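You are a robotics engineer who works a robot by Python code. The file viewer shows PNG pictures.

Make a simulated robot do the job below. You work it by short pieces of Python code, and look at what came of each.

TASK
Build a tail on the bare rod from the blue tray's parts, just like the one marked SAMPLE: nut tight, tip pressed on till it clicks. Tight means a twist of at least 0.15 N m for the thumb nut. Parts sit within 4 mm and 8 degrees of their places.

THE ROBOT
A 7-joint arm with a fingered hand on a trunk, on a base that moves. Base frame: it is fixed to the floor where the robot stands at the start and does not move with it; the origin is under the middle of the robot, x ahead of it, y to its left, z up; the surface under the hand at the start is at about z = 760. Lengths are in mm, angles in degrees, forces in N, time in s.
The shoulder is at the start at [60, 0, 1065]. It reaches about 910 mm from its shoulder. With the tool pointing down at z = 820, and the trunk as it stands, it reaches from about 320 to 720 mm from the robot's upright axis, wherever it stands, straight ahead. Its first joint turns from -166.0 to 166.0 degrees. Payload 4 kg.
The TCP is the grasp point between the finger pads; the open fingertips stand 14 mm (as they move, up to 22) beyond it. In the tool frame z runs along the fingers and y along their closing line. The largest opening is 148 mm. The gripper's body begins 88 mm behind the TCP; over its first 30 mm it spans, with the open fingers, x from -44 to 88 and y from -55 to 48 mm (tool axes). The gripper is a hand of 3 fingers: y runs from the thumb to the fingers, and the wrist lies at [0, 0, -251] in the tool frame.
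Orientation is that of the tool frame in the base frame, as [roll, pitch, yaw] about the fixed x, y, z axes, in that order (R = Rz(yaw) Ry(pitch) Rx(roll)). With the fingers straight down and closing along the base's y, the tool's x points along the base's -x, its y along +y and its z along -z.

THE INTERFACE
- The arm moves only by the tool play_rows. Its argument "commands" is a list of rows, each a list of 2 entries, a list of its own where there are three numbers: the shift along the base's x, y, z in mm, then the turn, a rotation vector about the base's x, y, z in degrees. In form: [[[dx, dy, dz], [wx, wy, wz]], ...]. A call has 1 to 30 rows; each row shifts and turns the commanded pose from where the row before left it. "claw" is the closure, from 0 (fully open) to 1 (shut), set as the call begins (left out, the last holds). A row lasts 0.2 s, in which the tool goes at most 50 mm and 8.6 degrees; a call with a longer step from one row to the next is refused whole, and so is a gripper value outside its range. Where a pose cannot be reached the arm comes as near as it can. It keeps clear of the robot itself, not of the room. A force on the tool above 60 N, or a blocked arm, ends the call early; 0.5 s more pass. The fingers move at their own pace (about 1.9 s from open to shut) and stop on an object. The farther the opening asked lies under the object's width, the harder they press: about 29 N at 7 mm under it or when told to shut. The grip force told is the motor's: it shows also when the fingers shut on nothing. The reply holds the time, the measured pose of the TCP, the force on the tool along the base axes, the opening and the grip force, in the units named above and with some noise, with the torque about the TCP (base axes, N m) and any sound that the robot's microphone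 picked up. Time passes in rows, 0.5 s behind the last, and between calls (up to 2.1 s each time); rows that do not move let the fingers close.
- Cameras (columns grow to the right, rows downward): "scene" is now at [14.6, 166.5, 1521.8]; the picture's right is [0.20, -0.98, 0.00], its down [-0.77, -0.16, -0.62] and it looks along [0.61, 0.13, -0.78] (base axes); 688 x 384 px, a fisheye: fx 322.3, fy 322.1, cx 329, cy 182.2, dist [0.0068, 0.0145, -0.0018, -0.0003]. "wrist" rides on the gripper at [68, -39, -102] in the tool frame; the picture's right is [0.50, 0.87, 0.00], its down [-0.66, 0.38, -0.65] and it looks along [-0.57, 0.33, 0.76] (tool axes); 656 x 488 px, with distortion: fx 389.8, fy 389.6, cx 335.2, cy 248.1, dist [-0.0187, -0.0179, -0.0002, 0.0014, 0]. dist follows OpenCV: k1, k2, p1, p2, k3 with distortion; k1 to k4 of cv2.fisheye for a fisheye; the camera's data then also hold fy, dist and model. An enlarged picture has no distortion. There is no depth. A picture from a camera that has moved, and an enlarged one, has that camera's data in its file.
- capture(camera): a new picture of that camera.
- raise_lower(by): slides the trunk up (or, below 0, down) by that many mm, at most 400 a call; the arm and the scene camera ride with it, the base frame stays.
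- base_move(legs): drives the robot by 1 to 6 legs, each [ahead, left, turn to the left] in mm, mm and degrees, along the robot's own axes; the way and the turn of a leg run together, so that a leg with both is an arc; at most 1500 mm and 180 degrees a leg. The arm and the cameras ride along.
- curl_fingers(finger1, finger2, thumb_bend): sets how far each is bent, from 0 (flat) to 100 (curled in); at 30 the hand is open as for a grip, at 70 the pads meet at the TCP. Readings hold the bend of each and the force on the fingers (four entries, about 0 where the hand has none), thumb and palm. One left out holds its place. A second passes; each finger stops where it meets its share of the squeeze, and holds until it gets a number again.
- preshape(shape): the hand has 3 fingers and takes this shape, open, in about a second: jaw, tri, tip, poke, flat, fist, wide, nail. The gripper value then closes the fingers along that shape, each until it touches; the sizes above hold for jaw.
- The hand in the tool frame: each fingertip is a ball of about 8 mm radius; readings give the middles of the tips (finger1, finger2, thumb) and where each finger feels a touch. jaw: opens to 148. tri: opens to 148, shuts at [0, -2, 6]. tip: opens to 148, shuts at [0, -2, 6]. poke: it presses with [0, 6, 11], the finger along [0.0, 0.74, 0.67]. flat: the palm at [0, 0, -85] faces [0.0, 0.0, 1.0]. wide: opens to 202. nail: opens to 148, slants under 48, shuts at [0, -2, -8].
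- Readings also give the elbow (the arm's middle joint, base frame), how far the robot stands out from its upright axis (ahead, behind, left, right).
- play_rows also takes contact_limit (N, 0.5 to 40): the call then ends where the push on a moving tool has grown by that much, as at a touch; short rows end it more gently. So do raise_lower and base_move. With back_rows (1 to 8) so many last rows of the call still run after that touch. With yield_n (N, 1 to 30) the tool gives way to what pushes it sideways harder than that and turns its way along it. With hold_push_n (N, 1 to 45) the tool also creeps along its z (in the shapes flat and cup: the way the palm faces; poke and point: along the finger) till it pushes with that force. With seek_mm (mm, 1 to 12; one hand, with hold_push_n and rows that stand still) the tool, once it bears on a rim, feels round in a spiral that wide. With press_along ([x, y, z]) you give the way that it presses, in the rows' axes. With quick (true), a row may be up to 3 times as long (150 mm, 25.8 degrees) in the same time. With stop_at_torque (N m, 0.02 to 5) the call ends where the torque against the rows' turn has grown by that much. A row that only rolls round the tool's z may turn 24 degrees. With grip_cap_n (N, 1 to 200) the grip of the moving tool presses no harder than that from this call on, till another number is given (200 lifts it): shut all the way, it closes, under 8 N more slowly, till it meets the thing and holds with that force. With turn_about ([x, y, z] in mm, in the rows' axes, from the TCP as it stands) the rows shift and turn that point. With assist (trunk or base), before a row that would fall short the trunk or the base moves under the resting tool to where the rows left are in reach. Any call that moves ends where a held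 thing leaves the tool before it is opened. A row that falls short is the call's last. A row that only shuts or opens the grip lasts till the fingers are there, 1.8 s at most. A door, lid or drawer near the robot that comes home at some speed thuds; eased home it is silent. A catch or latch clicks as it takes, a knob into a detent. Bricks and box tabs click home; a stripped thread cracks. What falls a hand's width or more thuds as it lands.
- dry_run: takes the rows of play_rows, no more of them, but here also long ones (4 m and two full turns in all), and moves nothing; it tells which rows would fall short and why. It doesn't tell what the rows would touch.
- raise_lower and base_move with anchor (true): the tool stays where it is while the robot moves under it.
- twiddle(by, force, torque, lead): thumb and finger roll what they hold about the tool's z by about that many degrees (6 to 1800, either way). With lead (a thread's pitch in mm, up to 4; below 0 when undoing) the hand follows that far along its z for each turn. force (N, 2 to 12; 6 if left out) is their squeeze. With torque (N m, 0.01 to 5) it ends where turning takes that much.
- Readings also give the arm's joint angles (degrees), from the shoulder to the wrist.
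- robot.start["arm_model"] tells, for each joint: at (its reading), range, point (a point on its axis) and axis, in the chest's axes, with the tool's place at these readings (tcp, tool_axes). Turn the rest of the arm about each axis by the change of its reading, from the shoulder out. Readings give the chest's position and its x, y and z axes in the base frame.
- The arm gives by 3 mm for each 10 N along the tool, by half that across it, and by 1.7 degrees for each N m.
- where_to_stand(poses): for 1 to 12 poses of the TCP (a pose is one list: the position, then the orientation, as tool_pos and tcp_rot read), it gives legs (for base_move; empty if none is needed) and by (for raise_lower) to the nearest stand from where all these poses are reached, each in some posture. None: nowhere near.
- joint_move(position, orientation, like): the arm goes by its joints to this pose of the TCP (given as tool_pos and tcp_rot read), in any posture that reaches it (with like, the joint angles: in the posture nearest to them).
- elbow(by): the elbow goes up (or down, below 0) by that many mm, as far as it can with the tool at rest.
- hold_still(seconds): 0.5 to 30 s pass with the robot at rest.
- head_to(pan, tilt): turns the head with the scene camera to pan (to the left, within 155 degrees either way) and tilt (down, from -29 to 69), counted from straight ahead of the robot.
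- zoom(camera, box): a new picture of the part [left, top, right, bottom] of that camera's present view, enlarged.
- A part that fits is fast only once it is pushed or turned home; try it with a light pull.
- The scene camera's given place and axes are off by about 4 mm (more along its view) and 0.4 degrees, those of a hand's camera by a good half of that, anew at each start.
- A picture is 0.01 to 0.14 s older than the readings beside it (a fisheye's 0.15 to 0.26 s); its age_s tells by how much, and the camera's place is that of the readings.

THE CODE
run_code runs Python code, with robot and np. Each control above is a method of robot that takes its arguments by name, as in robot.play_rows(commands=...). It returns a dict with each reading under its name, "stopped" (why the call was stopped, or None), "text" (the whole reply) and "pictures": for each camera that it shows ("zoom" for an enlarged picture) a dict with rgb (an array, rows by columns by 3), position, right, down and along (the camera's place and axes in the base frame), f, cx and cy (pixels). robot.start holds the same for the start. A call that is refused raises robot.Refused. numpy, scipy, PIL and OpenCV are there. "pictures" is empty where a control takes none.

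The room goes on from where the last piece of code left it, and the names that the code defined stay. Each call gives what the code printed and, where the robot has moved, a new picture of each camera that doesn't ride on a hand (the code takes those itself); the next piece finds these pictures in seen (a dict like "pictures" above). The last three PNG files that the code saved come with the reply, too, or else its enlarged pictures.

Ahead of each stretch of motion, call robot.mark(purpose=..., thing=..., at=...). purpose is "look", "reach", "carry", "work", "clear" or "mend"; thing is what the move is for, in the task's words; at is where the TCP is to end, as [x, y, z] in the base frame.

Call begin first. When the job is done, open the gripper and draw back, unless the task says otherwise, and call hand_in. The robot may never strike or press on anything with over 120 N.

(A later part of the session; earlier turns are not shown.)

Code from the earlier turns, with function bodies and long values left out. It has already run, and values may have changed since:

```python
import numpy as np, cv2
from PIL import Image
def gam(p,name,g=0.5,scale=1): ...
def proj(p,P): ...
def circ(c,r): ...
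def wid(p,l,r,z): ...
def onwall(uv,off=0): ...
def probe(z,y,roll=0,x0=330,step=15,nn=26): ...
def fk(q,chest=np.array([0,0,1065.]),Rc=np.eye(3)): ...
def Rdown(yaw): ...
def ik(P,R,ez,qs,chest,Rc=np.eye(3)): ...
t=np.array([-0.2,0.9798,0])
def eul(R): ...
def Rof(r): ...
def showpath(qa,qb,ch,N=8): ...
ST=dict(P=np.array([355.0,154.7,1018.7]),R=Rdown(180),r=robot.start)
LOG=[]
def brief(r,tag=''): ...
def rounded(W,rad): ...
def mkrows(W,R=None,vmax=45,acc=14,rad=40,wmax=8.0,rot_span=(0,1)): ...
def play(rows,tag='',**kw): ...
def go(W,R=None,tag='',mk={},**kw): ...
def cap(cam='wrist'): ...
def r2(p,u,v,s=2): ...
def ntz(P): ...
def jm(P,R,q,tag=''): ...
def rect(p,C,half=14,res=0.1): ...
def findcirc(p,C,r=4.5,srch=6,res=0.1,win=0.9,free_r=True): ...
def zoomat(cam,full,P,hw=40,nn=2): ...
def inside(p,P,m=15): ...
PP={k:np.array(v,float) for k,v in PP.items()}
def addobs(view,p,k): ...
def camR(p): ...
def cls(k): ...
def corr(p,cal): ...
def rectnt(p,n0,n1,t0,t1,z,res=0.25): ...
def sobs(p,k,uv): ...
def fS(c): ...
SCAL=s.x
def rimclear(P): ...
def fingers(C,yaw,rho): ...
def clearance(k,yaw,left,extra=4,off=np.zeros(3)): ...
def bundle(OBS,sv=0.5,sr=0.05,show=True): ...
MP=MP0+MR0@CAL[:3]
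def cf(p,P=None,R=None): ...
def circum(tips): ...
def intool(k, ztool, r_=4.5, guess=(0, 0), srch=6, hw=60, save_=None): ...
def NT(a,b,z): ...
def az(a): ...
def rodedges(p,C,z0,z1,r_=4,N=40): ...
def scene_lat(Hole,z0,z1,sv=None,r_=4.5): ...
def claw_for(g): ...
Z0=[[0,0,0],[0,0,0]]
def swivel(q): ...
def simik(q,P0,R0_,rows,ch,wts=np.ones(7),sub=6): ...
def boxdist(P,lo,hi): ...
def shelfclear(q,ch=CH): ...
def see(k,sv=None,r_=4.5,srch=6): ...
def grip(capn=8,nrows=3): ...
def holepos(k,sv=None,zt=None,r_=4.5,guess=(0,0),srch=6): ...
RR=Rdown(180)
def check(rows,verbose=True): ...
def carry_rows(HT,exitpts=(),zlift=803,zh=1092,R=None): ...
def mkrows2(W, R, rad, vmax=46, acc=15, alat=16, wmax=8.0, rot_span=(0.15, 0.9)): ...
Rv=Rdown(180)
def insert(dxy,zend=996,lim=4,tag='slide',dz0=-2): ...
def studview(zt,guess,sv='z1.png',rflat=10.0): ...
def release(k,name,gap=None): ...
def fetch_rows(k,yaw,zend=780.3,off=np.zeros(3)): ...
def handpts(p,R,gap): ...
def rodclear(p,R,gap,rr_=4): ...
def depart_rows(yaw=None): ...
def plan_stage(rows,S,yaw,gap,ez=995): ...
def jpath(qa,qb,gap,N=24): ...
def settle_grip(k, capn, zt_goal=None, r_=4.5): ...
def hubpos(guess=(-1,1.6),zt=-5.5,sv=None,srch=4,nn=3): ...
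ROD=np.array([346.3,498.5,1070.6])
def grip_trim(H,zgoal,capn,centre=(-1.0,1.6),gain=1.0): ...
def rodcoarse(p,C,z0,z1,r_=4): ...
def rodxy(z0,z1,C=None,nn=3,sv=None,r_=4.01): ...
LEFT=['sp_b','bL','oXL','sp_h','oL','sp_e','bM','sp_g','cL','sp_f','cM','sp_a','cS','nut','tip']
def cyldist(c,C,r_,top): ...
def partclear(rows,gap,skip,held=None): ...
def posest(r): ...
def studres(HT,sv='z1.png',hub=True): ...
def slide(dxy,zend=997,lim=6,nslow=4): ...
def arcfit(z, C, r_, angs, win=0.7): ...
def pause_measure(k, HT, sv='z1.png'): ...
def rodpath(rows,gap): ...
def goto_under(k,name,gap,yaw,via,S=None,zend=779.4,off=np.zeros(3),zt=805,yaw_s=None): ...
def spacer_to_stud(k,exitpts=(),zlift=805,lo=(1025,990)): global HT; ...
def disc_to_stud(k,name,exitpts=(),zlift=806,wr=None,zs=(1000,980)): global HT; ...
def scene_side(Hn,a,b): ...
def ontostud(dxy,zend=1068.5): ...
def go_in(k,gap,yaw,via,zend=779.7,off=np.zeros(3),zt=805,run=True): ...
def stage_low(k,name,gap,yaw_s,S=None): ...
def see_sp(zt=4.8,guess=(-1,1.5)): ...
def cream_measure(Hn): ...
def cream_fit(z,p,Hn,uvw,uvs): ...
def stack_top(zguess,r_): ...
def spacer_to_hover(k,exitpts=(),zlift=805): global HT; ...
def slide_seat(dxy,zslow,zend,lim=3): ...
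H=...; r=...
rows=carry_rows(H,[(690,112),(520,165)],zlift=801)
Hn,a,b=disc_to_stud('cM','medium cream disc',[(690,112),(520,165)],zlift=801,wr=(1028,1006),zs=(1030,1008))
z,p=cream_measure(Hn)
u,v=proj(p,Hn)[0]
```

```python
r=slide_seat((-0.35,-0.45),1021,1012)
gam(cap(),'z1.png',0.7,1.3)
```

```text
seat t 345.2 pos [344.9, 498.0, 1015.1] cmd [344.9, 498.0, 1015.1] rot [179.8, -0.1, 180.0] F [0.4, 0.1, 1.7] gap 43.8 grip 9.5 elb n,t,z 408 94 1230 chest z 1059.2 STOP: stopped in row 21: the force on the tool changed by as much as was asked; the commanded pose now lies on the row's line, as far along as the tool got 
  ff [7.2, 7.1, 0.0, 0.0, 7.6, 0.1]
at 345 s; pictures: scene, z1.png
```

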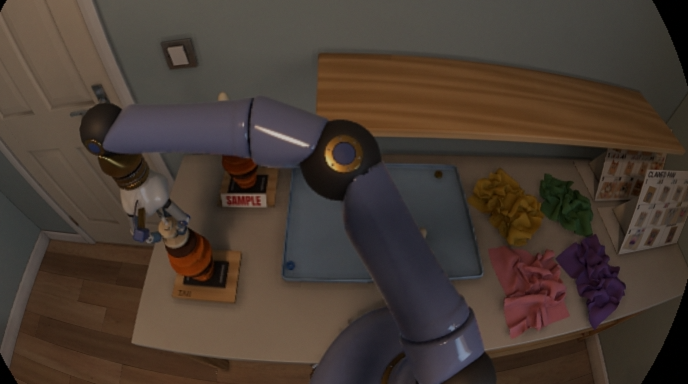

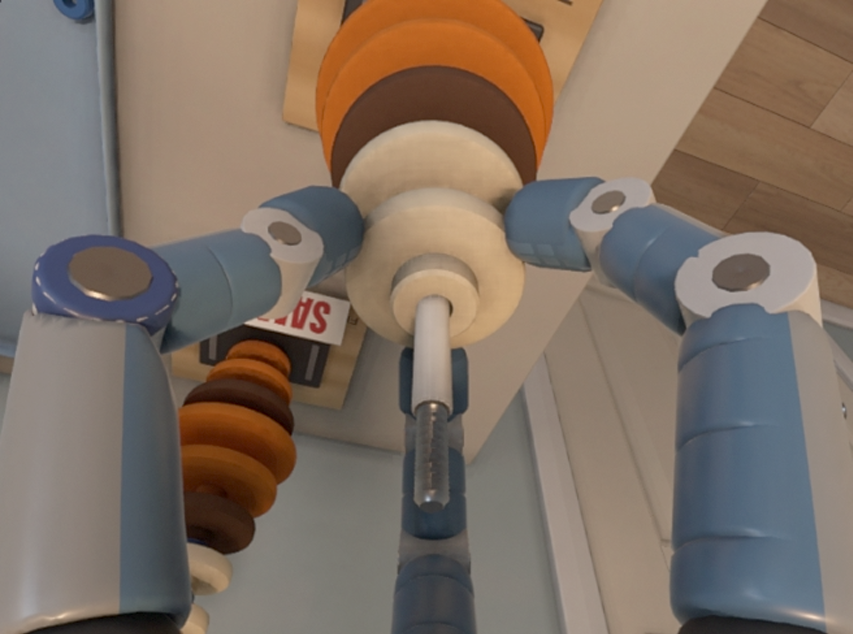

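```python
idx=[i for i,l in enumerate(LOG) if l[0]=='draw'][0]
for l in LOG[idx-4:idx+3]:
    print(l[0],np.round(ntz(l[2]),1),{k:l[1].get(k) for k in ('finger_gap','finger forces','fingertips','touch','ft_force','stopped','tcp_rot')})
print(ntz(PP['sp_g']),ntz(PP['sp_a']))
full=corr(cap('scene'),SCAL); p=corr(zoomat('scene',full,PP['sp_a'],25,6),SCAL); gam(p,'z1.png',0.6,1.5)
fw=cf(cap()); pw=cf(zoomat('wrist',fw,PP['sp_a'],60,4)); gam(pw,'z2.png',0.7)
```

```text
hover [ 626.8 -272.5  797. ] {'finger_gap': 33.6, 'finger forces': [0.0, 0.1, 0.0, 0.0, 0.1, 0.0], 'fingertips': [[21.4, 12.9, 6.5], [-21.8, 13.0, 6.0], [-0.2, -25.8, 6.3]], 'touch': None, 'ft_force': [0.1, -0.1, 0.0], 'stopped': None, 'tcp_rot': [-180.0, -0.2, 132.3]}
down [ 625.9 -272.5  778.9] {'finger_gap': 33.6, 'finger forces': [1.2, 0.1, 0.0, 0.0, 0.1, 0.1], 'fingertips': [[23.2, 12.2, 5.9], [-21.8, 13.0, 6.0], [-0.2, -25.8, 6.3]], 'touch': [[19.8, 12.6, 15.3], None, None], 'ft_force': [-0.5, 0.4, 2.1], 'stopped': None, 'tcp_rot': [-179.9, -0.1, 132.4]}
grip [ 625.9 -274.5  778.9] {'finger_gap': 18.9, 'finger forces': [0.5, 2.6, 0.0, 0.0, 0.5, 0.0], 'fingertips': [[8.7, 5.6, 6.9], [-18.3, 10.8, 6.3], [-0.1, -18.3, 6.5]], 'touch': [[4.9, 4.5, 9.2], [-19.0, 7.8, 11.6], [-3.7, -11.9, 5.9]], 'ft_force': [-0.5, 0.2, 2.5], 'stopped': None, 'tcp_rot': [-180.0, -0.1, 132.4]}
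grip [ 625.9 -274.5  779.5] {'finger_gap': 19.4, 'finger forces': [2.7, 4.2, 0.0, 0.0, 4.3, 0.0], 'fingertips': [[8.3, 3.8, 3.8], [-15.5, 10.9, 5.0], [-0.6, -16.8, 4.8]], 'touch': [[2.1, 1.3, 5.6], [-13.1, 5.0, 4.8], [-2.9, -12.1, 5.3]], 'ft_force': [0.6, -0.4, -0.1], 'stopped': None, 'tcp_rot': [-179.9, -0.1, 132.4]}
draw [ 625.9 -260.5  779.8] {'finger_gap': 19.5, 'finger forces': [2.5, 4.2, 0.0, 0.0, 4.2, 0.0], 'fingertips': [[8.3, 3.8, 3.8], [-15.5, 10.9, 5.0], [-0.6, -16.8, 4.8]], 'touch': [[1.7, 0.3, 5.2], [-13.3, 5.1, 5.8], [-3.2, -11.5, 4.7]], 'ft_force': [-0.4, 0.2, 0.4], 'stopped': None, 'tcp_rot': [-179.9, -0.1, 132.4]}
centre [ 627.7 -269.4  779.8] {'finger_gap': 34.8, 'finger forces': [0.0, 0.0, 0.1, 0.0, 0.1, 0.0], 'fingertips': [[21.0, 12.3, 6.0], [-21.1, 11.9, 6.0], [-0.1, -24.8, 6.5]], 'touch': None, 'ft_force': [-0.3, 0.0, -0.3], 'stopped': None, 'tcp_rot': [-179.9, -0.1, 132.4]}
grip [ 627.3 -269.3  779. ] {'finger_gap': 18.7, 'finger forces': [8.0, 6.3, 0.1, 0.1, 6.7, 0.0], 'fingertips': [[14.0, 8.4, 4.6], [-14.2, 6.7, 4.8], [-0.6, -15.9, 4.8]], 'touch': [[10.1, 6.0, 7.4], [-7.7, 5.7, 5.2], [0.8, -10.7, 5.7]], 'ft_force': [1.2, -0.2, 1.5], 'stopped': None, 'tcp_rot': [-179.9, -0.1, 132.4]}
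[ 626.8 -279.5  774.3] [473.1 202.4 775. ]
at 345 s; pictures: z1.png, z2.png
```

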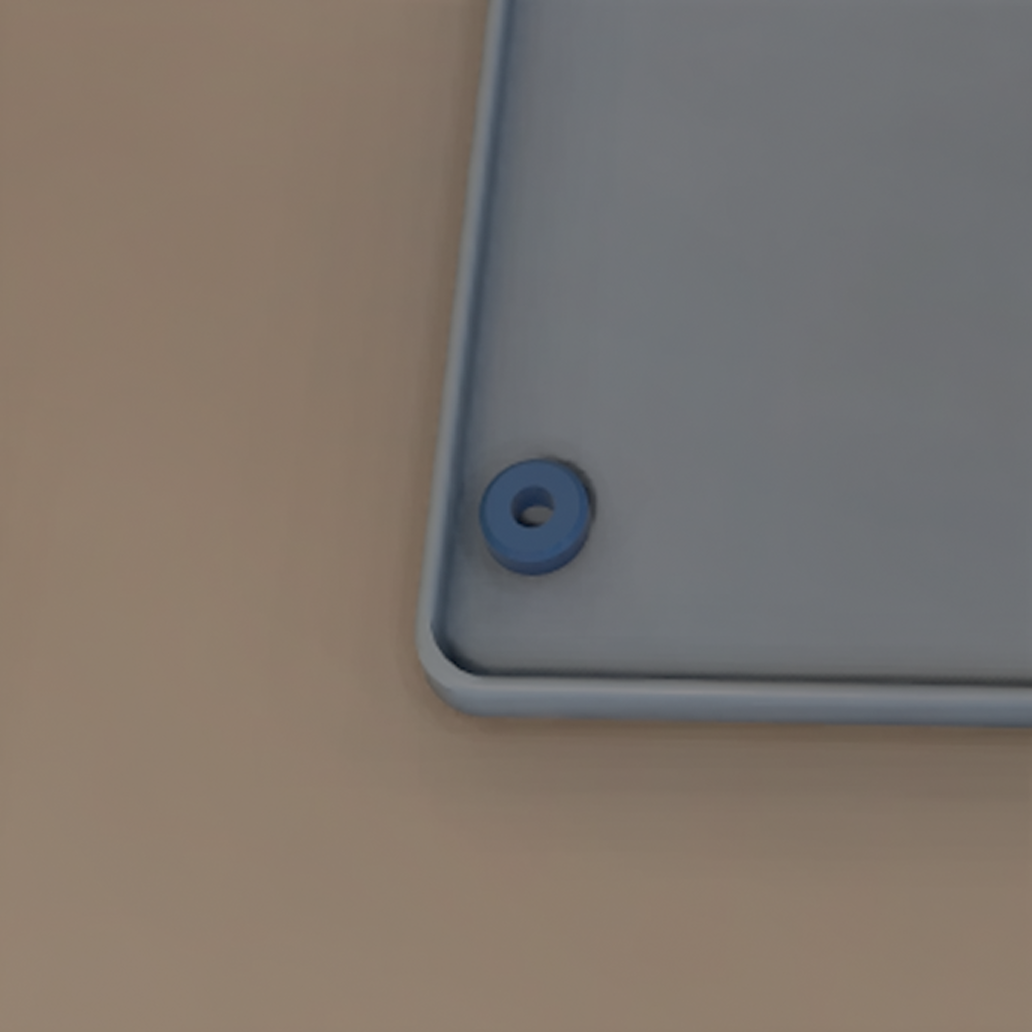

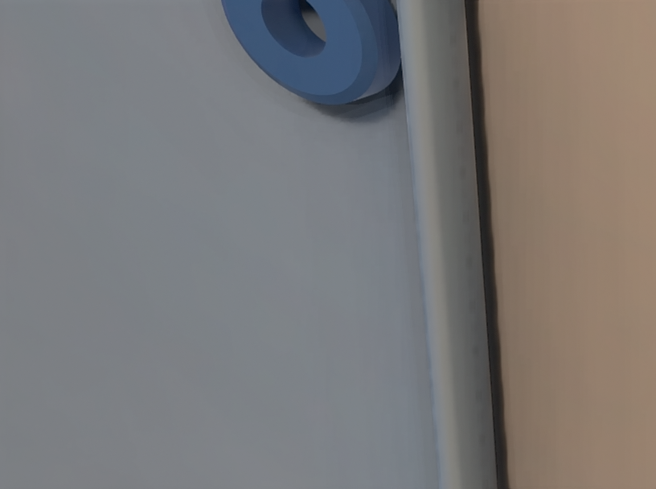

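```python
r=release('cM','medium cream disc',gap=56)
off=-5*t
T=PP['sp_a']+off; P=ST['P']
W=[[P[0],P[1],1112],NT(452,325,1108),NT(468,225,930),[T[0],T[1],835],[T[0],T[1],796]]
rows=mkrows2(W,Rdown(191.5),[22,70,90,25],rot_span=(0.25,0.85))+[Z0]
c,ok=check(rows); m=rodpath(rows,56); assert ok and c>6 and m>10
print(len(rows), np.cumsum([x[0] for x in rows],0)[:8].round())
# open hand while around the disc; it narrows on the way
robot.mark(purpose='reach',thing='blue spacer',at=[*T[:2].round(),779])
r=play(rows,'hover',claw=claw_for(31)) if False else None
```

```text
release t 346.4 pos [343.9, 497.3, 1015.7] cmd [343.9, 496.4, 1015.1] rot [179.8, -0.1, 180.0] F [0.0, -0.1, -0.1] gap 57.3 grip 0.1 elb n,t,z 408 94 1230 chest z 1059.2   
  rows 18 min shelf clearance 68.5 | every row is in reach
  rod clearance 27.4
18 [[  0.   0.  10.]
 [  0.   0.  33.]
 [  0.   0.  65.]
 [  1.  -2.  87.]
 [  5. -14.  96.]
 [ 15. -38.  95.]
 [ 26. -66.  90.]
 [ 35. -90.  73.]]
at 346 s; pictures: scene
```

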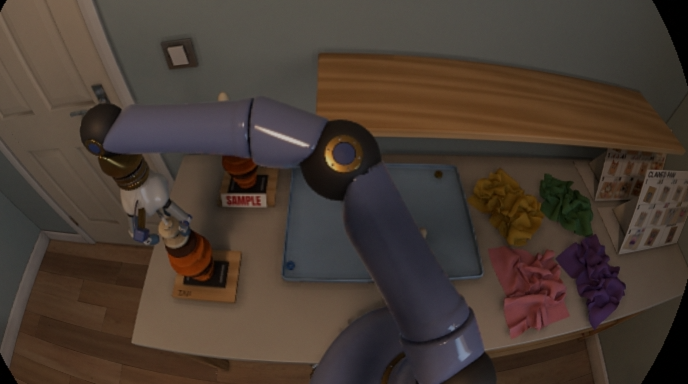

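```python
W=[[P[0],P[1],1112],NT(452,325,1108),NT(468,225,930),[T[0],T[1],840],[T[0],T[1],803]]
rows=mkrows2(W,Rdown(191.5),[22,70,90,25],rot_span=(0.25,0.85))+[Z0]
c,ok=check(rows); m=rodpath(rows,56); assert ok and c>6 and m>10
r=play(rows,'hover')
H,q=see_sp(zt=803-774.7,guess=(-1,6.5))
full=cf(cap(),np.zeros(3),Rv); gam(full,'z1.png',0.7,1.5)
z=cf(zoomat('wrist',full,Rv@H,110,4),np.zeros(3),Rv)
im=rect(z,Rv@H,32,0.08); Image.fromarray(((np.clip(im,0,255)/255)**0.7*255).astype(np.uint8)).save('z2.png'); print(Rv, im.shape)
```

```text
rows 17 min shelf clearance 69.6 | every row is in reach
  rod clearance 25.0
hover t 350.1 pos [424.4, 288.1, 803.1] cmd [424.1, 288.0, 803.0] rot [-180.0, 0.0, -168.5] F [-0.3, 0.9, -0.2] gap 57.9 grip 0.0 elb n,t,z 478 -100 1184 chest z 1058.0   
  spacer in tool [ 0.36  6.15 28.73] 0.028
[[-1.  0.  0.]
 [ 0.  1.  0.]
 [ 0.  0. -1.]] (801, 801, 3)
at 350 s; pictures: scene, z1.png, z2.png
```

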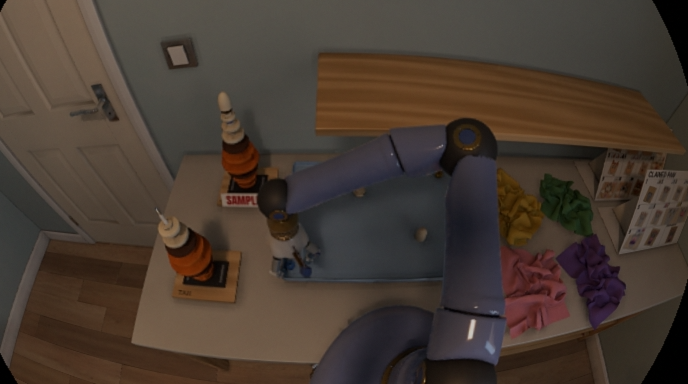

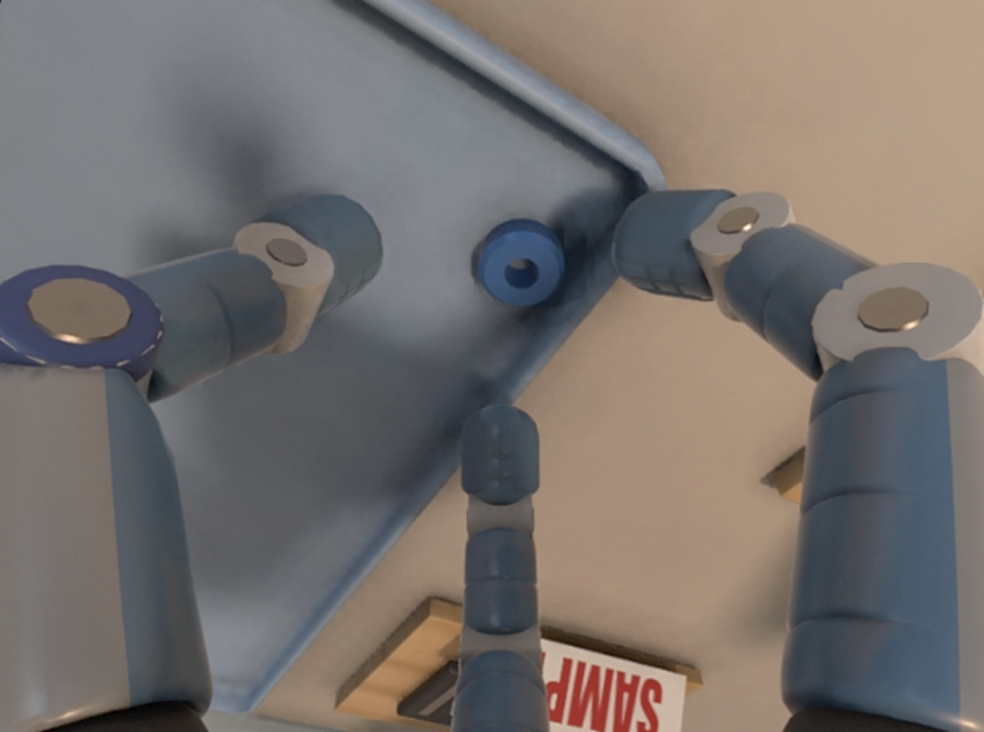

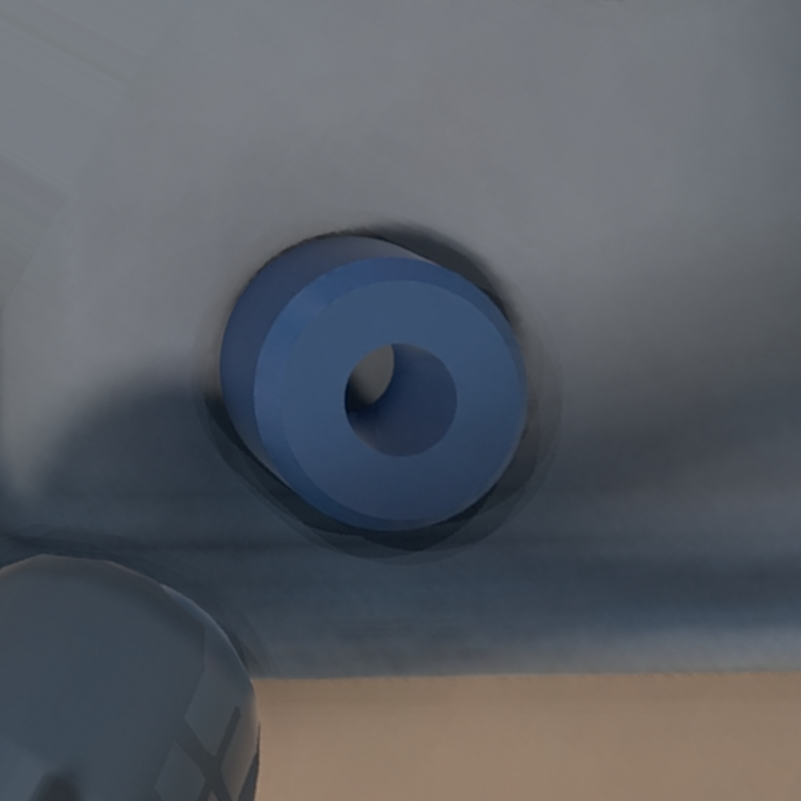

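```python
d=ST['R']@np.array([1.3,-0.4,0])
rows=[[[d[0],d[1],-2.5],[0,0,0]]]+[[[0,0,-4.0],[0,0,0]]]*2+[[[0,0,-3.0],[0,0,0]]]*4+[[[0,0,-0.8],[0,0,0]]]
r=play(rows,'down',claw=claw_for(31),contact_limit=3); print(r['finger forces'],r['fingertips'],r.get('touch'))
H,q=see_sp(zt=5.4,guess=(-1,6.5)); gam(cap(),'z1.png',0.7,1.5)
```

```text
down t 352.0 pos [424.4, 287.6, 780.1] cmd [422.9, 287.3, 779.7] rot [179.9, 0.0, -168.5] F [-0.3, -0.3, 0.5] gap 32.3 grip 0.1 elb n,t,z 480 -98 1173 chest z 1058.0   
[0.1, 0.0, 0.0, 0.1, 0.1, 0.0] [[20.3, 11.3, 5.2], [-21.4, 12.4, 4.3], [-0.3, -25.0, 5.8]] None
  spacer in tool [-0.92  7.81  6.2 ] 0.029
at 352 s; pictures: scene, z1.png
```

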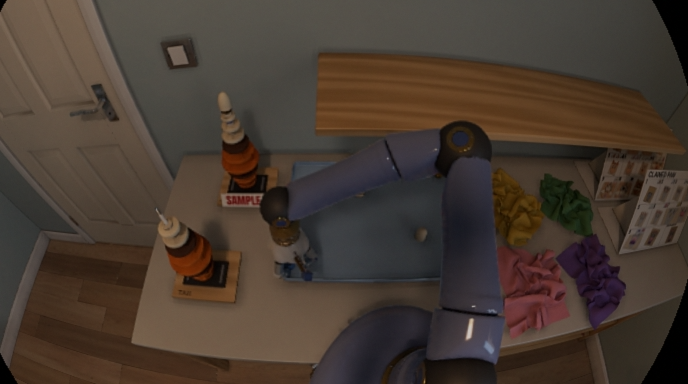

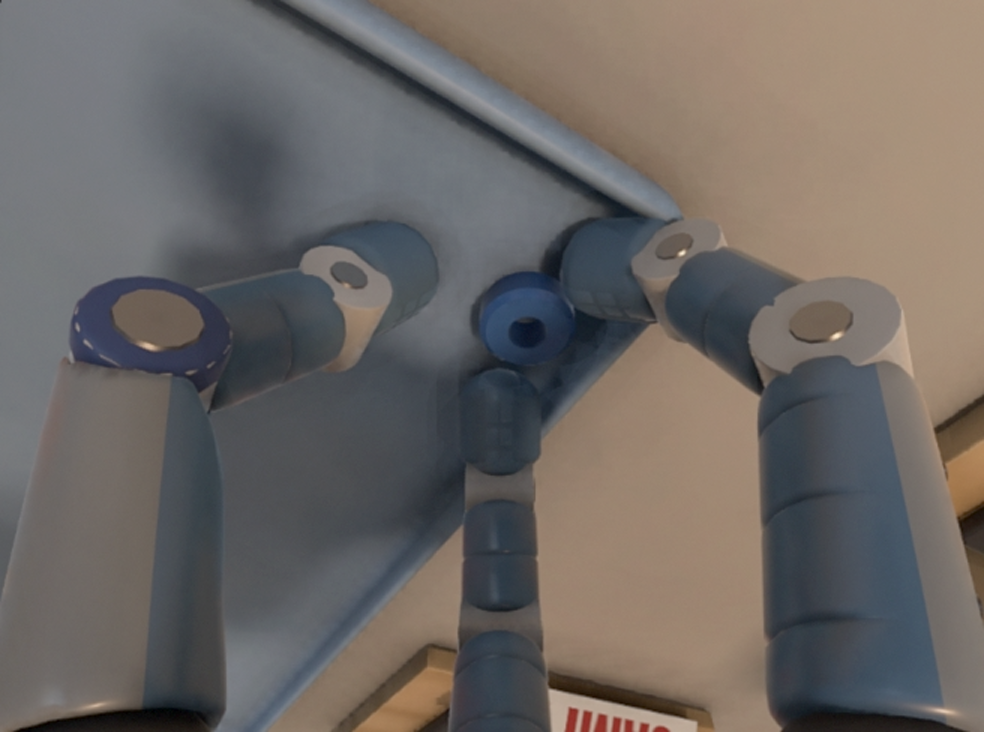

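```python
d=ST['R']@np.array([0,2.8,1.1])
r=play([[d.tolist(),[0,0,0]]],'centre',contact_limit=2); print(r['finger forces'],r.get('touch'))
H,q=see_sp(zt=4.9,guess=(-1,5))
if max(r['finger forces'])<1 and abs(H[0]+1)<1.5:
    r=play([Z0]*4,'grip',claw=1.0,grip_cap_n=8); print('  ff',r['finger forces'],'meanF',r.get('mean force'),'touch',r.get('touch'),r['fingertips'])
    H,q=see_sp(zt=4.6,guess=(-1,4.5))
gam(cap(),'z1.png',0.7,1.5)
```

```text
centre t 352.9 pos [423.7, 288.4, 778.6] cmd [423.7, 288.4, 778.6] rot [179.9, 0.1, -168.6] F [0.5, -1.2, 1.0] gap 31.4 grip 0.1 elb n,t,z 479 -97 1173 chest z 1058.0 STOP: stopped in row 1: the force on the tool changed by as much as was asked; the commanded pose now lies on the row's line, as far along as the tool got 
[0.2, 1.5, 0.0, 0.0, 0.0, 0.0] [None, [-28.0, 21.2, 1.4], None]
  spacer in tool [-0.45  6.74  5.44] 0.027
at 353 s; pictures: scene, z1.png
```

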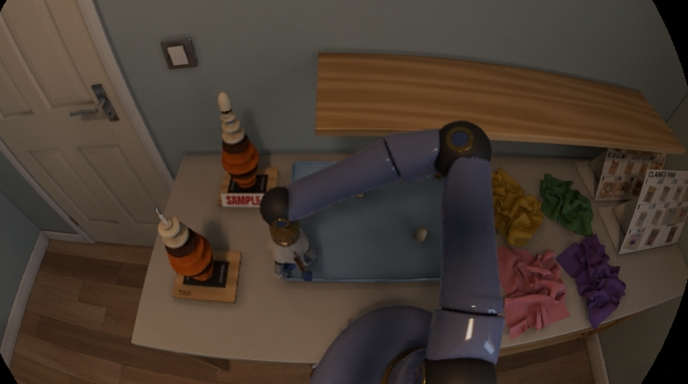

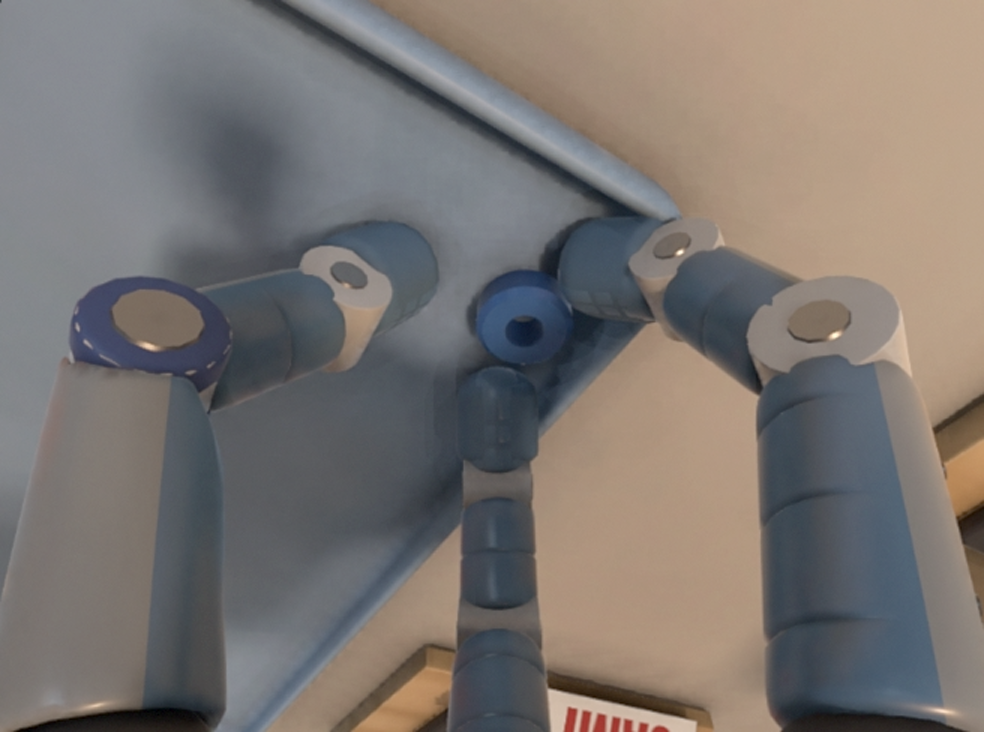

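```python
r=play([[(ST['R']@np.array([0.4,0.3,0.3])).tolist(),[0,0,0]]]+[Z0]*3,'grip',claw=1.0,grip_cap_n=8); print('  ff',r['finger forces'],'meanF',r.get('mean force'),'touch',r.get('touch'),r['fingertips'])
H,q=see_sp(zt=4.9,guess=(-1,6)); gam(cap(),'z1.png',0.7,1.5)
full=cf(cap(),np.zeros(3),Rv); z=cf(zoomat('wrist',full,Rv@H,70,3),np.zeros(3),Rv); gam(z,'z2.png',0.6,1.3)
```

```text
grip t 354.8 pos [423.7, 288.4, 779.7] cmd [423.2, 288.6, 778.3] rot [179.9, 0.1, -168.5] F [-0.7, 0.1, -0.1] gap 15.4 grip 8.5 elb n,t,z 479 -97 1173 chest z 1058.0   
  ff [7.9, 8.4, 0.1, 0.0, 6.3, 0.0] meanF [-0.04, -0.17, 0.49] touch [[9.7, 6.9, 5.9], [-9.8, 6.5, 7.4], [-0.1, -8.8, 5.1]] [[16.0, 7.8, 6.5], [-14.8, 6.0, 6.3], [-0.3, -14.0, 5.4]]
  spacer in tool [-1.33  3.44  5.76] 0.031
at 355 s; pictures: scene, z1.png, z2.png
```

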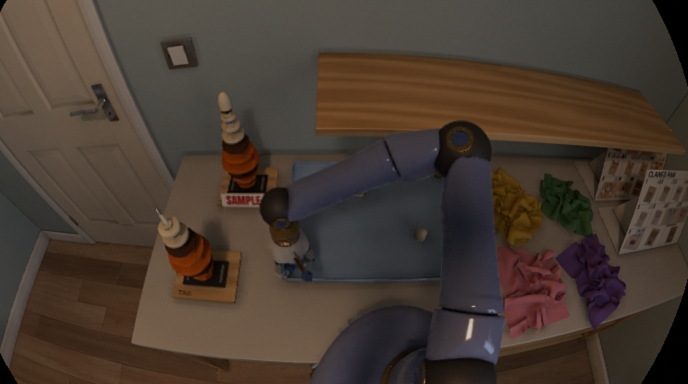

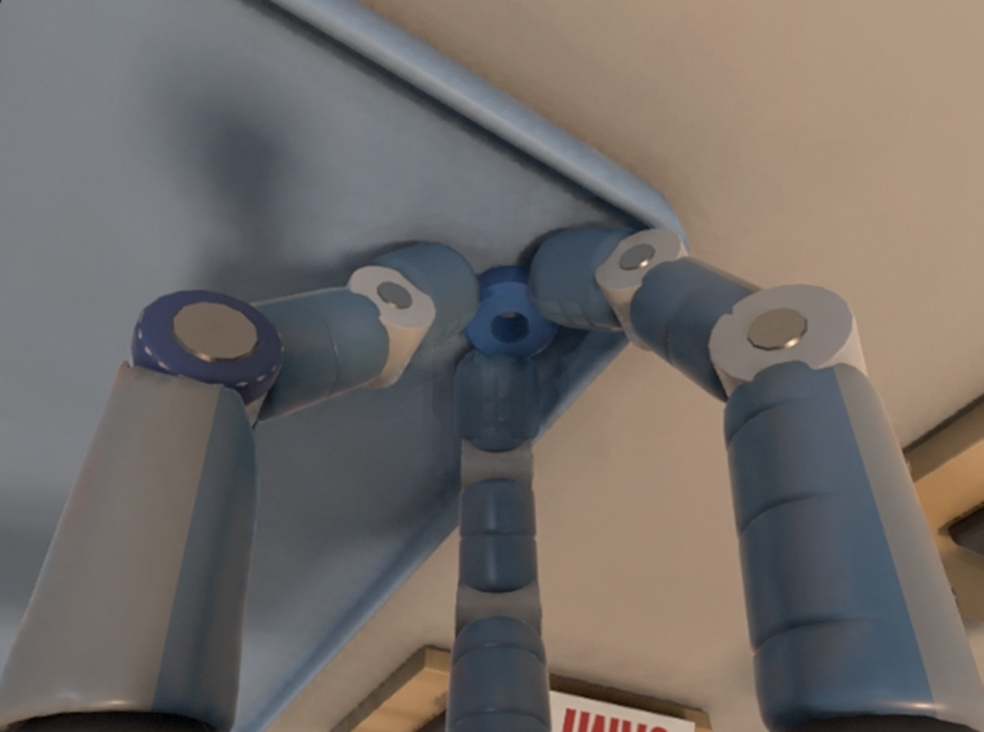

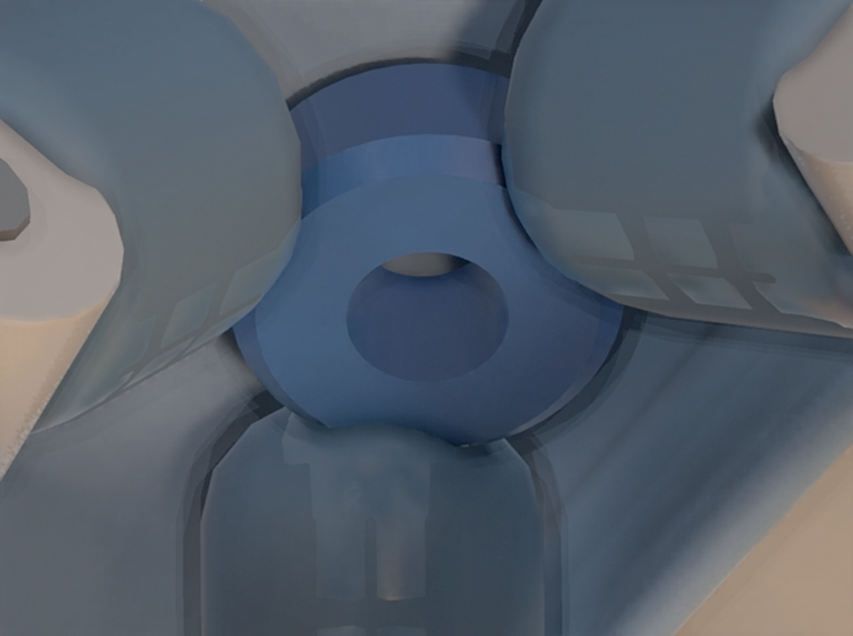

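```python
robot.mark(purpose='carry',thing='blue spacer',at=[345.5,497,1035])
d=-1.5*t
r=play([[[d[0],d[1],5],[0,0,0]],[[d[0],d[1],9],[0,0,0]]],'lift'); print(r['finger forces'],r['touch'])
H,q=see_sp(zt=5.6,guess=(-1.3,3.4))
full=cf(cap(),np.zeros(3),Rv); z=cf(zoomat('wrist',full,Rv@H,70,3),np.zeros(3),Rv); gam(z,'z2.png',0.6,1.3)
```

```text
lift t 355.6 pos [423.0, 284.9, 791.9] cmd [423.8, 285.7, 792.3] rot [-180.0, 0.1, -168.5] F [-0.6, -0.5, 0.9] gap 15.3 grip 8.0 elb n,t,z 477 -100 1180 chest z 1057.9   
[8.0, 7.9, 0.0, 0.0, 6.2, 0.0] [[10.1, 7.0, 5.6], [-9.8, 4.8, 6.6], [-0.9, -8.0, 5.0]]
  spacer in tool [-1.59  3.61  6.17] 0.031
at 356 s; pictures: scene, z2.png
```

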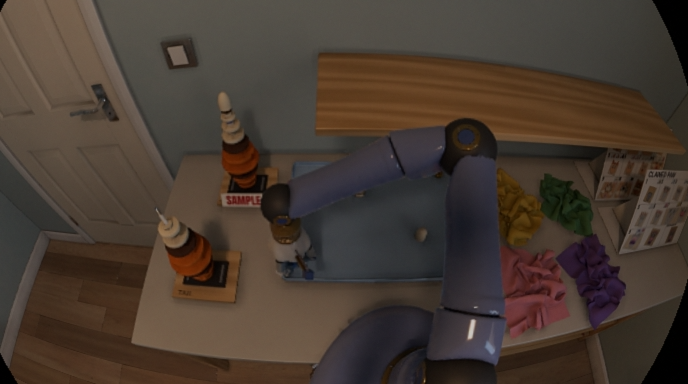

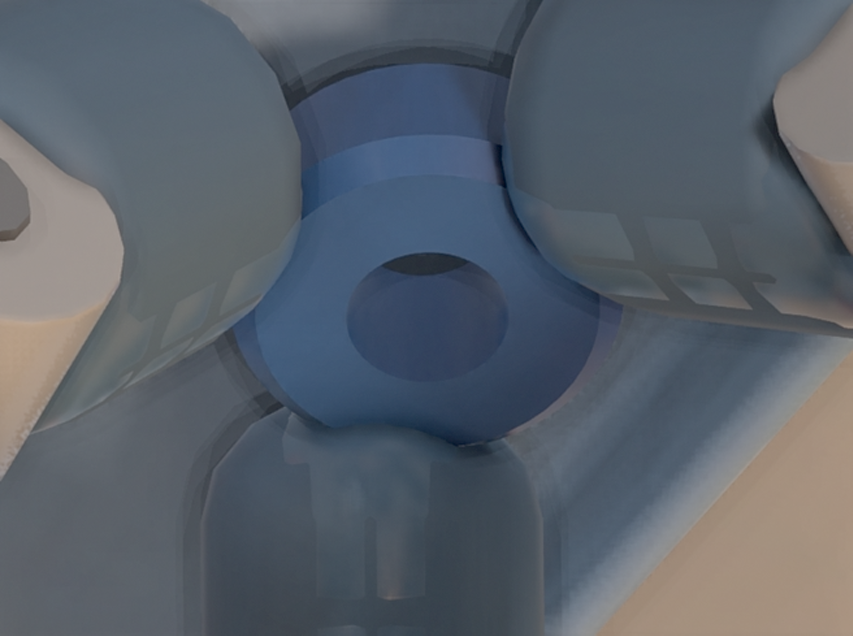

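```python
HT=H.copy()
rows=carry_rows(HT)+[Z0]; c,ok=check(rows); assert ok and c>4
r=play(rows,'carry'); print(r['finger forces']); LEFT.remove('sp_a')
HT,q=see_sp(5.8,(-1.4,3.5)); gam(cap(),'z3.png',0.7,1.3)
Hole=ST['P']+ST['R']@HT; E=(posest(r)-ST['P']).mean(0); dp=ROD-Hole-E*0.8+np.array([-0.3,0,0]); print('  by pose',dp[:2].round(2))
for rng in ((1050,1028),(1045,1026)):
    try:
        C,kk,sd=rodxy(*rng,sv='z1.png'); print('wrist',(C-Hole-0.8*az(30))[:2].round(2),kk,sd)
    except Exception as e: print(e)
l,lat,rr,q=scene_lat(Hole,1048,1028,sv='z2.png'); print('scene lat',round(l,2),lat.round(2),rr,q,'pose lat',dp[:2]@lat[:2])
```

```text
rows 15 min shelf clearance 73.1 | every row is in reach
carry t 359.1 pos [343.4, 495.3, 1093.8] cmd [344.7, 494.9, 1092.0] rot [-179.9, 0.2, -179.9] F [-0.6, -0.8, 0.0] gap 14.9 grip 8.1 elb n,t,z 380 109 1252 chest z 1058.4   
[8.2, 8.6, 0.1, 0.0, 5.8, 0.0]
  spacer in tool [-2.09  4.22  6.94] 0.06
  by pose [-0.11 -1.  ]
wrist [10.34  4.46] 3 0.074
wrist [-0.43 -1.79] 28 0.08
scene lat -1.19 [-0.85  0.52  0.  ] 4.32 0.08092209473349588 pose lat -0.423855937351305
at 359 s; pictures: scene, z3.png, z1.png, z2.png
```

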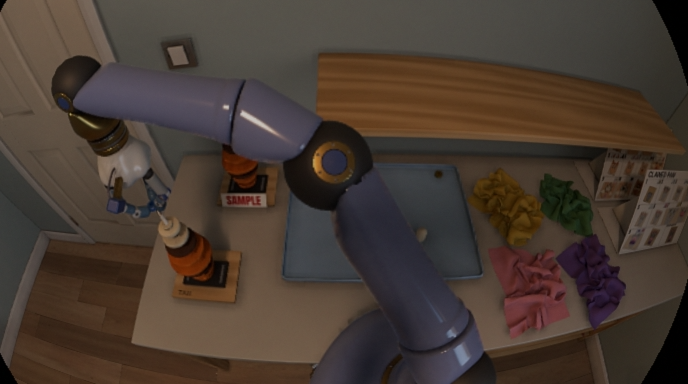

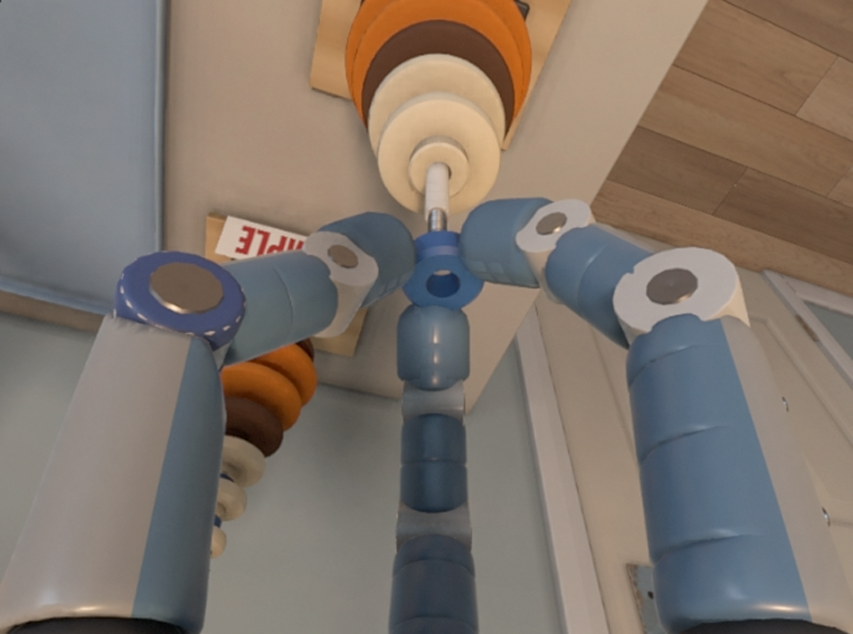

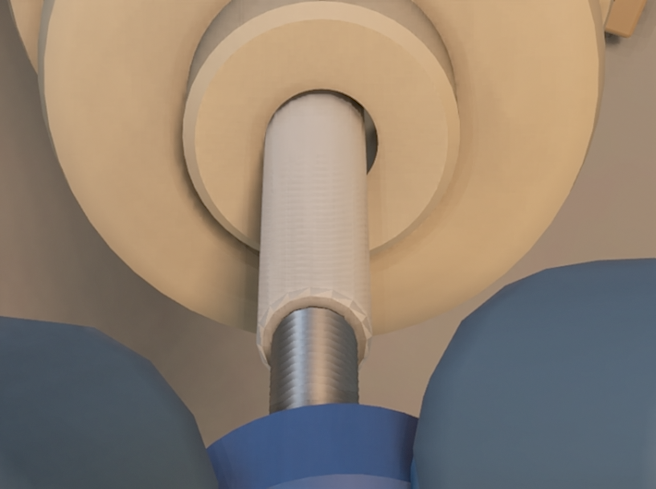

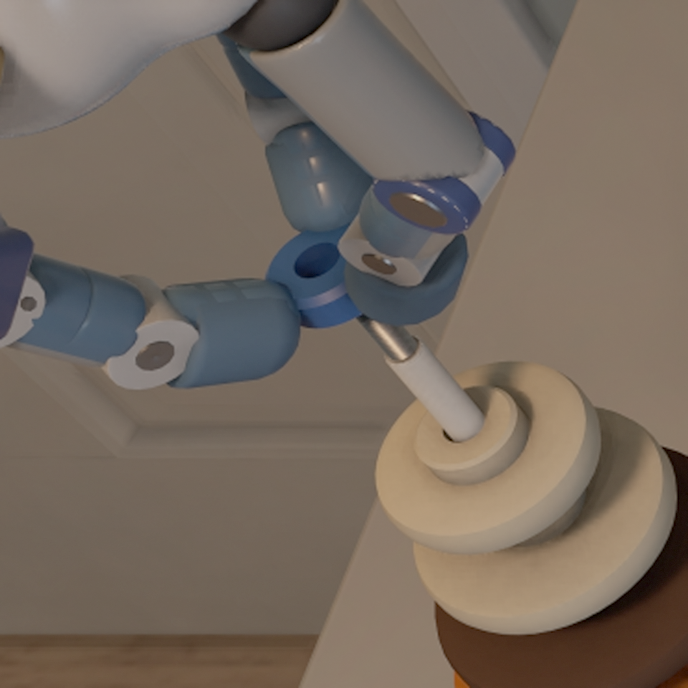

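```python
full=cf(cap(),np.zeros(3),Rv); z=cf(zoomat('wrist',full,Rv@np.array([-1.59,3.61,6.17]),70,6),np.zeros(3),Rv); gam(z,'z2.png',0.6,1.3)
for i in range(3): see_sp(6.2,(-1.6,3.8))
C=Rv@np.array([-1.6,3.8,6.2])
for r_ in (4.4,4.45,4.5,4.55):
    C1,q1=arcfit(z,C,r_,np.arange(-180,180,5),win=0.8); C1,q1=arcfit(z,C1,r_,np.arange(-180,180,5),win=0.3); print(r_,(MP+(Rv.T@C1-MP)*4.5/r_).round(2),q1)
print(ST['r']['fingertips'],ST['r']['touch'])
```

```text
spacer in tool [-2.12  4.25  7.  ] 0.059
  spacer in tool [-2.11  4.24  6.99] 0.059
  spacer in tool [-2.13  4.25  7.01] 0.059
4.4 [-3.07  4.9   8.63] 0.04
4.45 [-2.35  4.4   7.4 ] 0.048
4.5 [-1.62  3.94  6.2 ] 0.053
4.55 [-0.83  3.39  5.02] 0.052
[[16.0, 7.8, 6.5], [-14.2, 7.3, 7.0], [-0.3, -14.0, 5.4]] [[9.6, 5.9, 6.6], [-10.5, 5.9, 7.1], [1.0, -8.5, 4.6]]
at 359 s; pictures: z2.png
```

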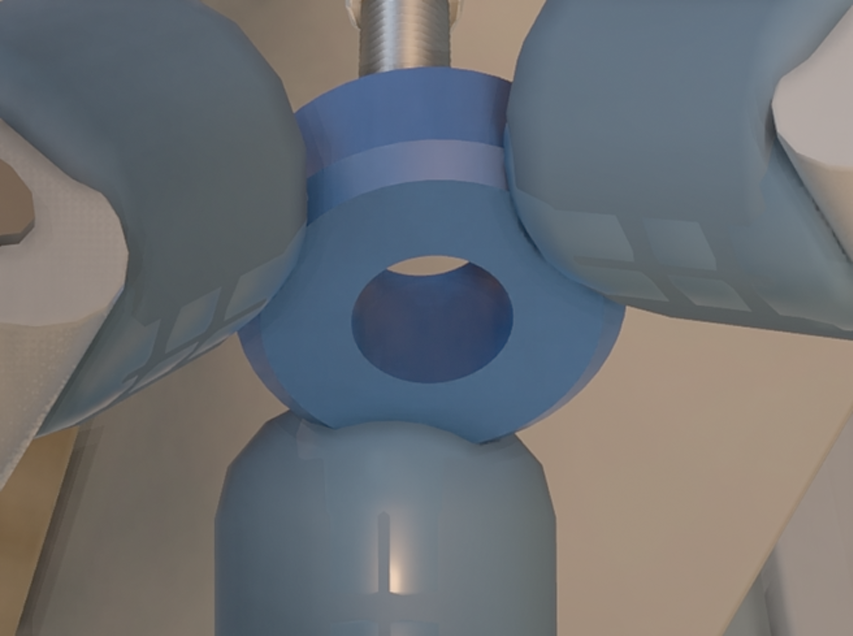

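```python
HT=np.array([-1.62,3.94,6.2])
z_=ST['P'][2]
rows=[[[0.3,-1.3,0],[0,0,0]],[[0,0,-2],[0,0,0]],[[0,0,-3],[0,0,0]]]+[[[0,0,-4.8],[0,0,0]]]*3+[[[0,0,-2.0],[0,0,0]]]+[Z0]*2
r=play(rows,'stud',contact_limit=2.5); print(r['finger forces'])
Hn,a,b=pause_measure('sp_a',HT)
```

```text
stud t 361.1 pos [344.8, 492.6, 1072.0] cmd [345.0, 493.6, 1070.6] rot [-179.9, 0.2, -179.9] F [0.6, 1.6, -0.4] gap 15.0 grip 8.2 elb n,t,z 391 100 1249 chest z 1058.4   
[8.4, 9.5, 0.0, 0.0, 4.9, 0.0]
  hole now [-1.8   4.33  6.2 ] was [-1.62  3.94  6.2 ] 0.028
  stud-hole by size [0.1  0.84 7.13] z 1071.53 q 0.017 | two views [0.79 1.28 6.11] z 1070.51 e 0.0 q 0.176 0.05
at 361 s; pictures: scene, z1.png, z2.png
```

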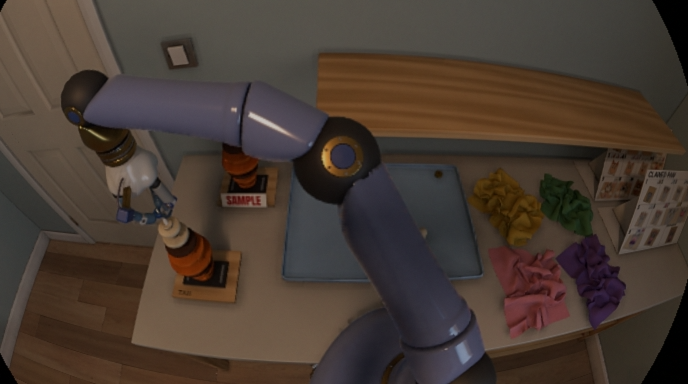

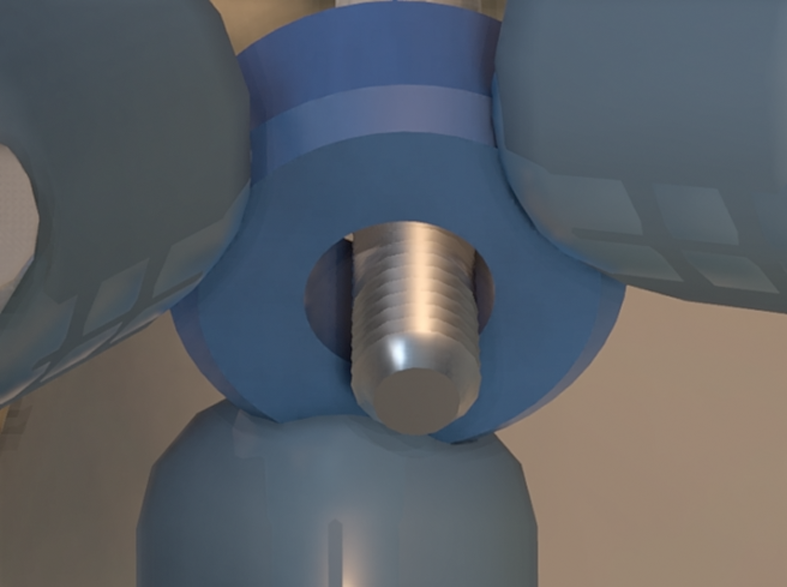

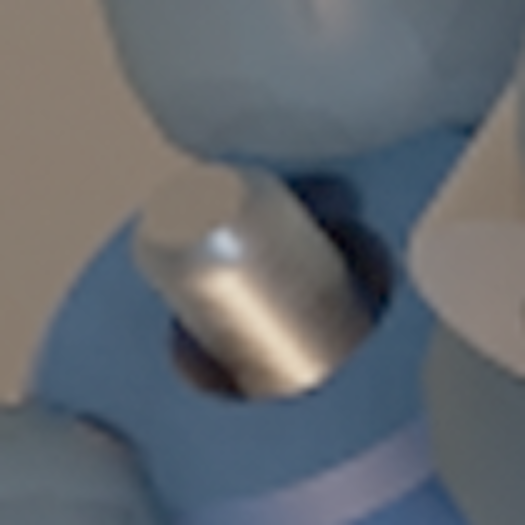

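```python
r=play([[[0.75,1.5,-0.5],[0,0,0]]]+[Z0]*2,'trim'); print(r['finger forces'],r.get('mean force'))
Hn,a,b=pause_measure('sp_a',HT)
```

```text
trim t 361.8 pos [345.7, 495.2, 1071.2] cmd [345.8, 495.1, 1070.1] rot [-179.9, 0.2, -179.9] F [-0.3, 0.0, -0.8] gap 15.3 grip 7.3 elb n,t,z 389 102 1248 chest z 1058.4   
[8.4, 9.3, 0.0, 0.0, 5.7, 0.0] [0.08, -0.14, 0.31]
  hole now [-1.37  4.01  6.2 ] was [-1.62  3.94  6.2 ] 0.037
  stud-hole by size [-0.47 -0.21  7.52] z 1071.42 q 0.019 | two views [0.08 0.12 6.7 ] z 1070.6 e 0.01 q 0.119 0.037
at 362 s; pictures: scene, z1.png, z2.png
```

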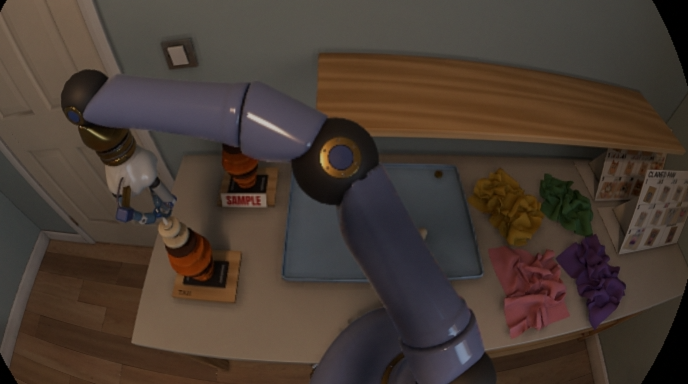

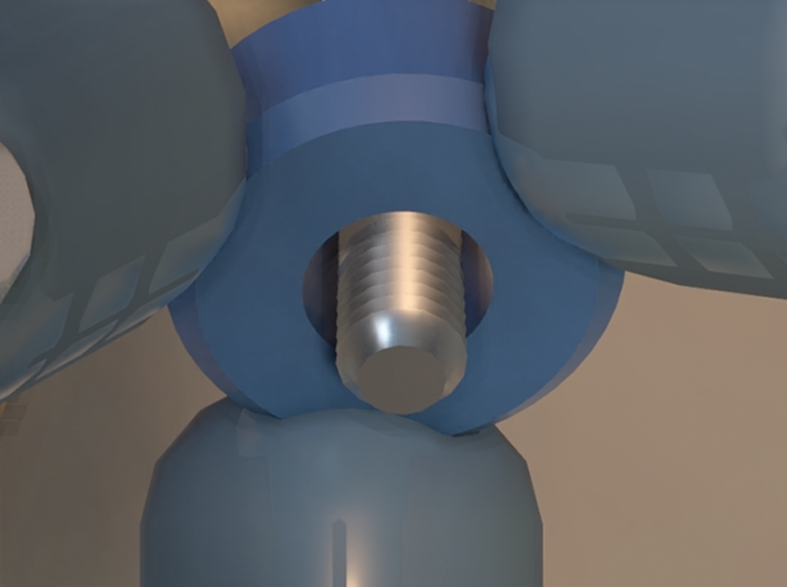

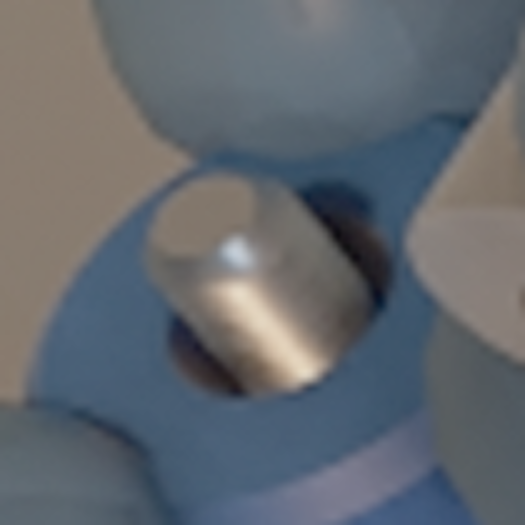

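```python
r=slide_seat((-0.05,0.05),1042,1033)
gam(cap(),'z1.png',0.7,1.3)
```

```text
seat t 363.5 pos [344.3, 493.2, 1068.2] cmd [344.3, 493.2, 1068.2] rot [-179.9, 0.2, -179.9] F [-0.8, -0.7, 1.5] gap 14.7 grip 7.8 elb n,t,z 388 101 1249 chest z 1058.4 STOP: stopped in row 6: the force on the tool changed by as much as was asked; the commanded pose now lies on the row's line, as far along as the tool got 
  ff [9.1, 10.1, 0.1, 0.0, 5.4, 0.0]
at 364 s; pictures: scene, z1.png
```

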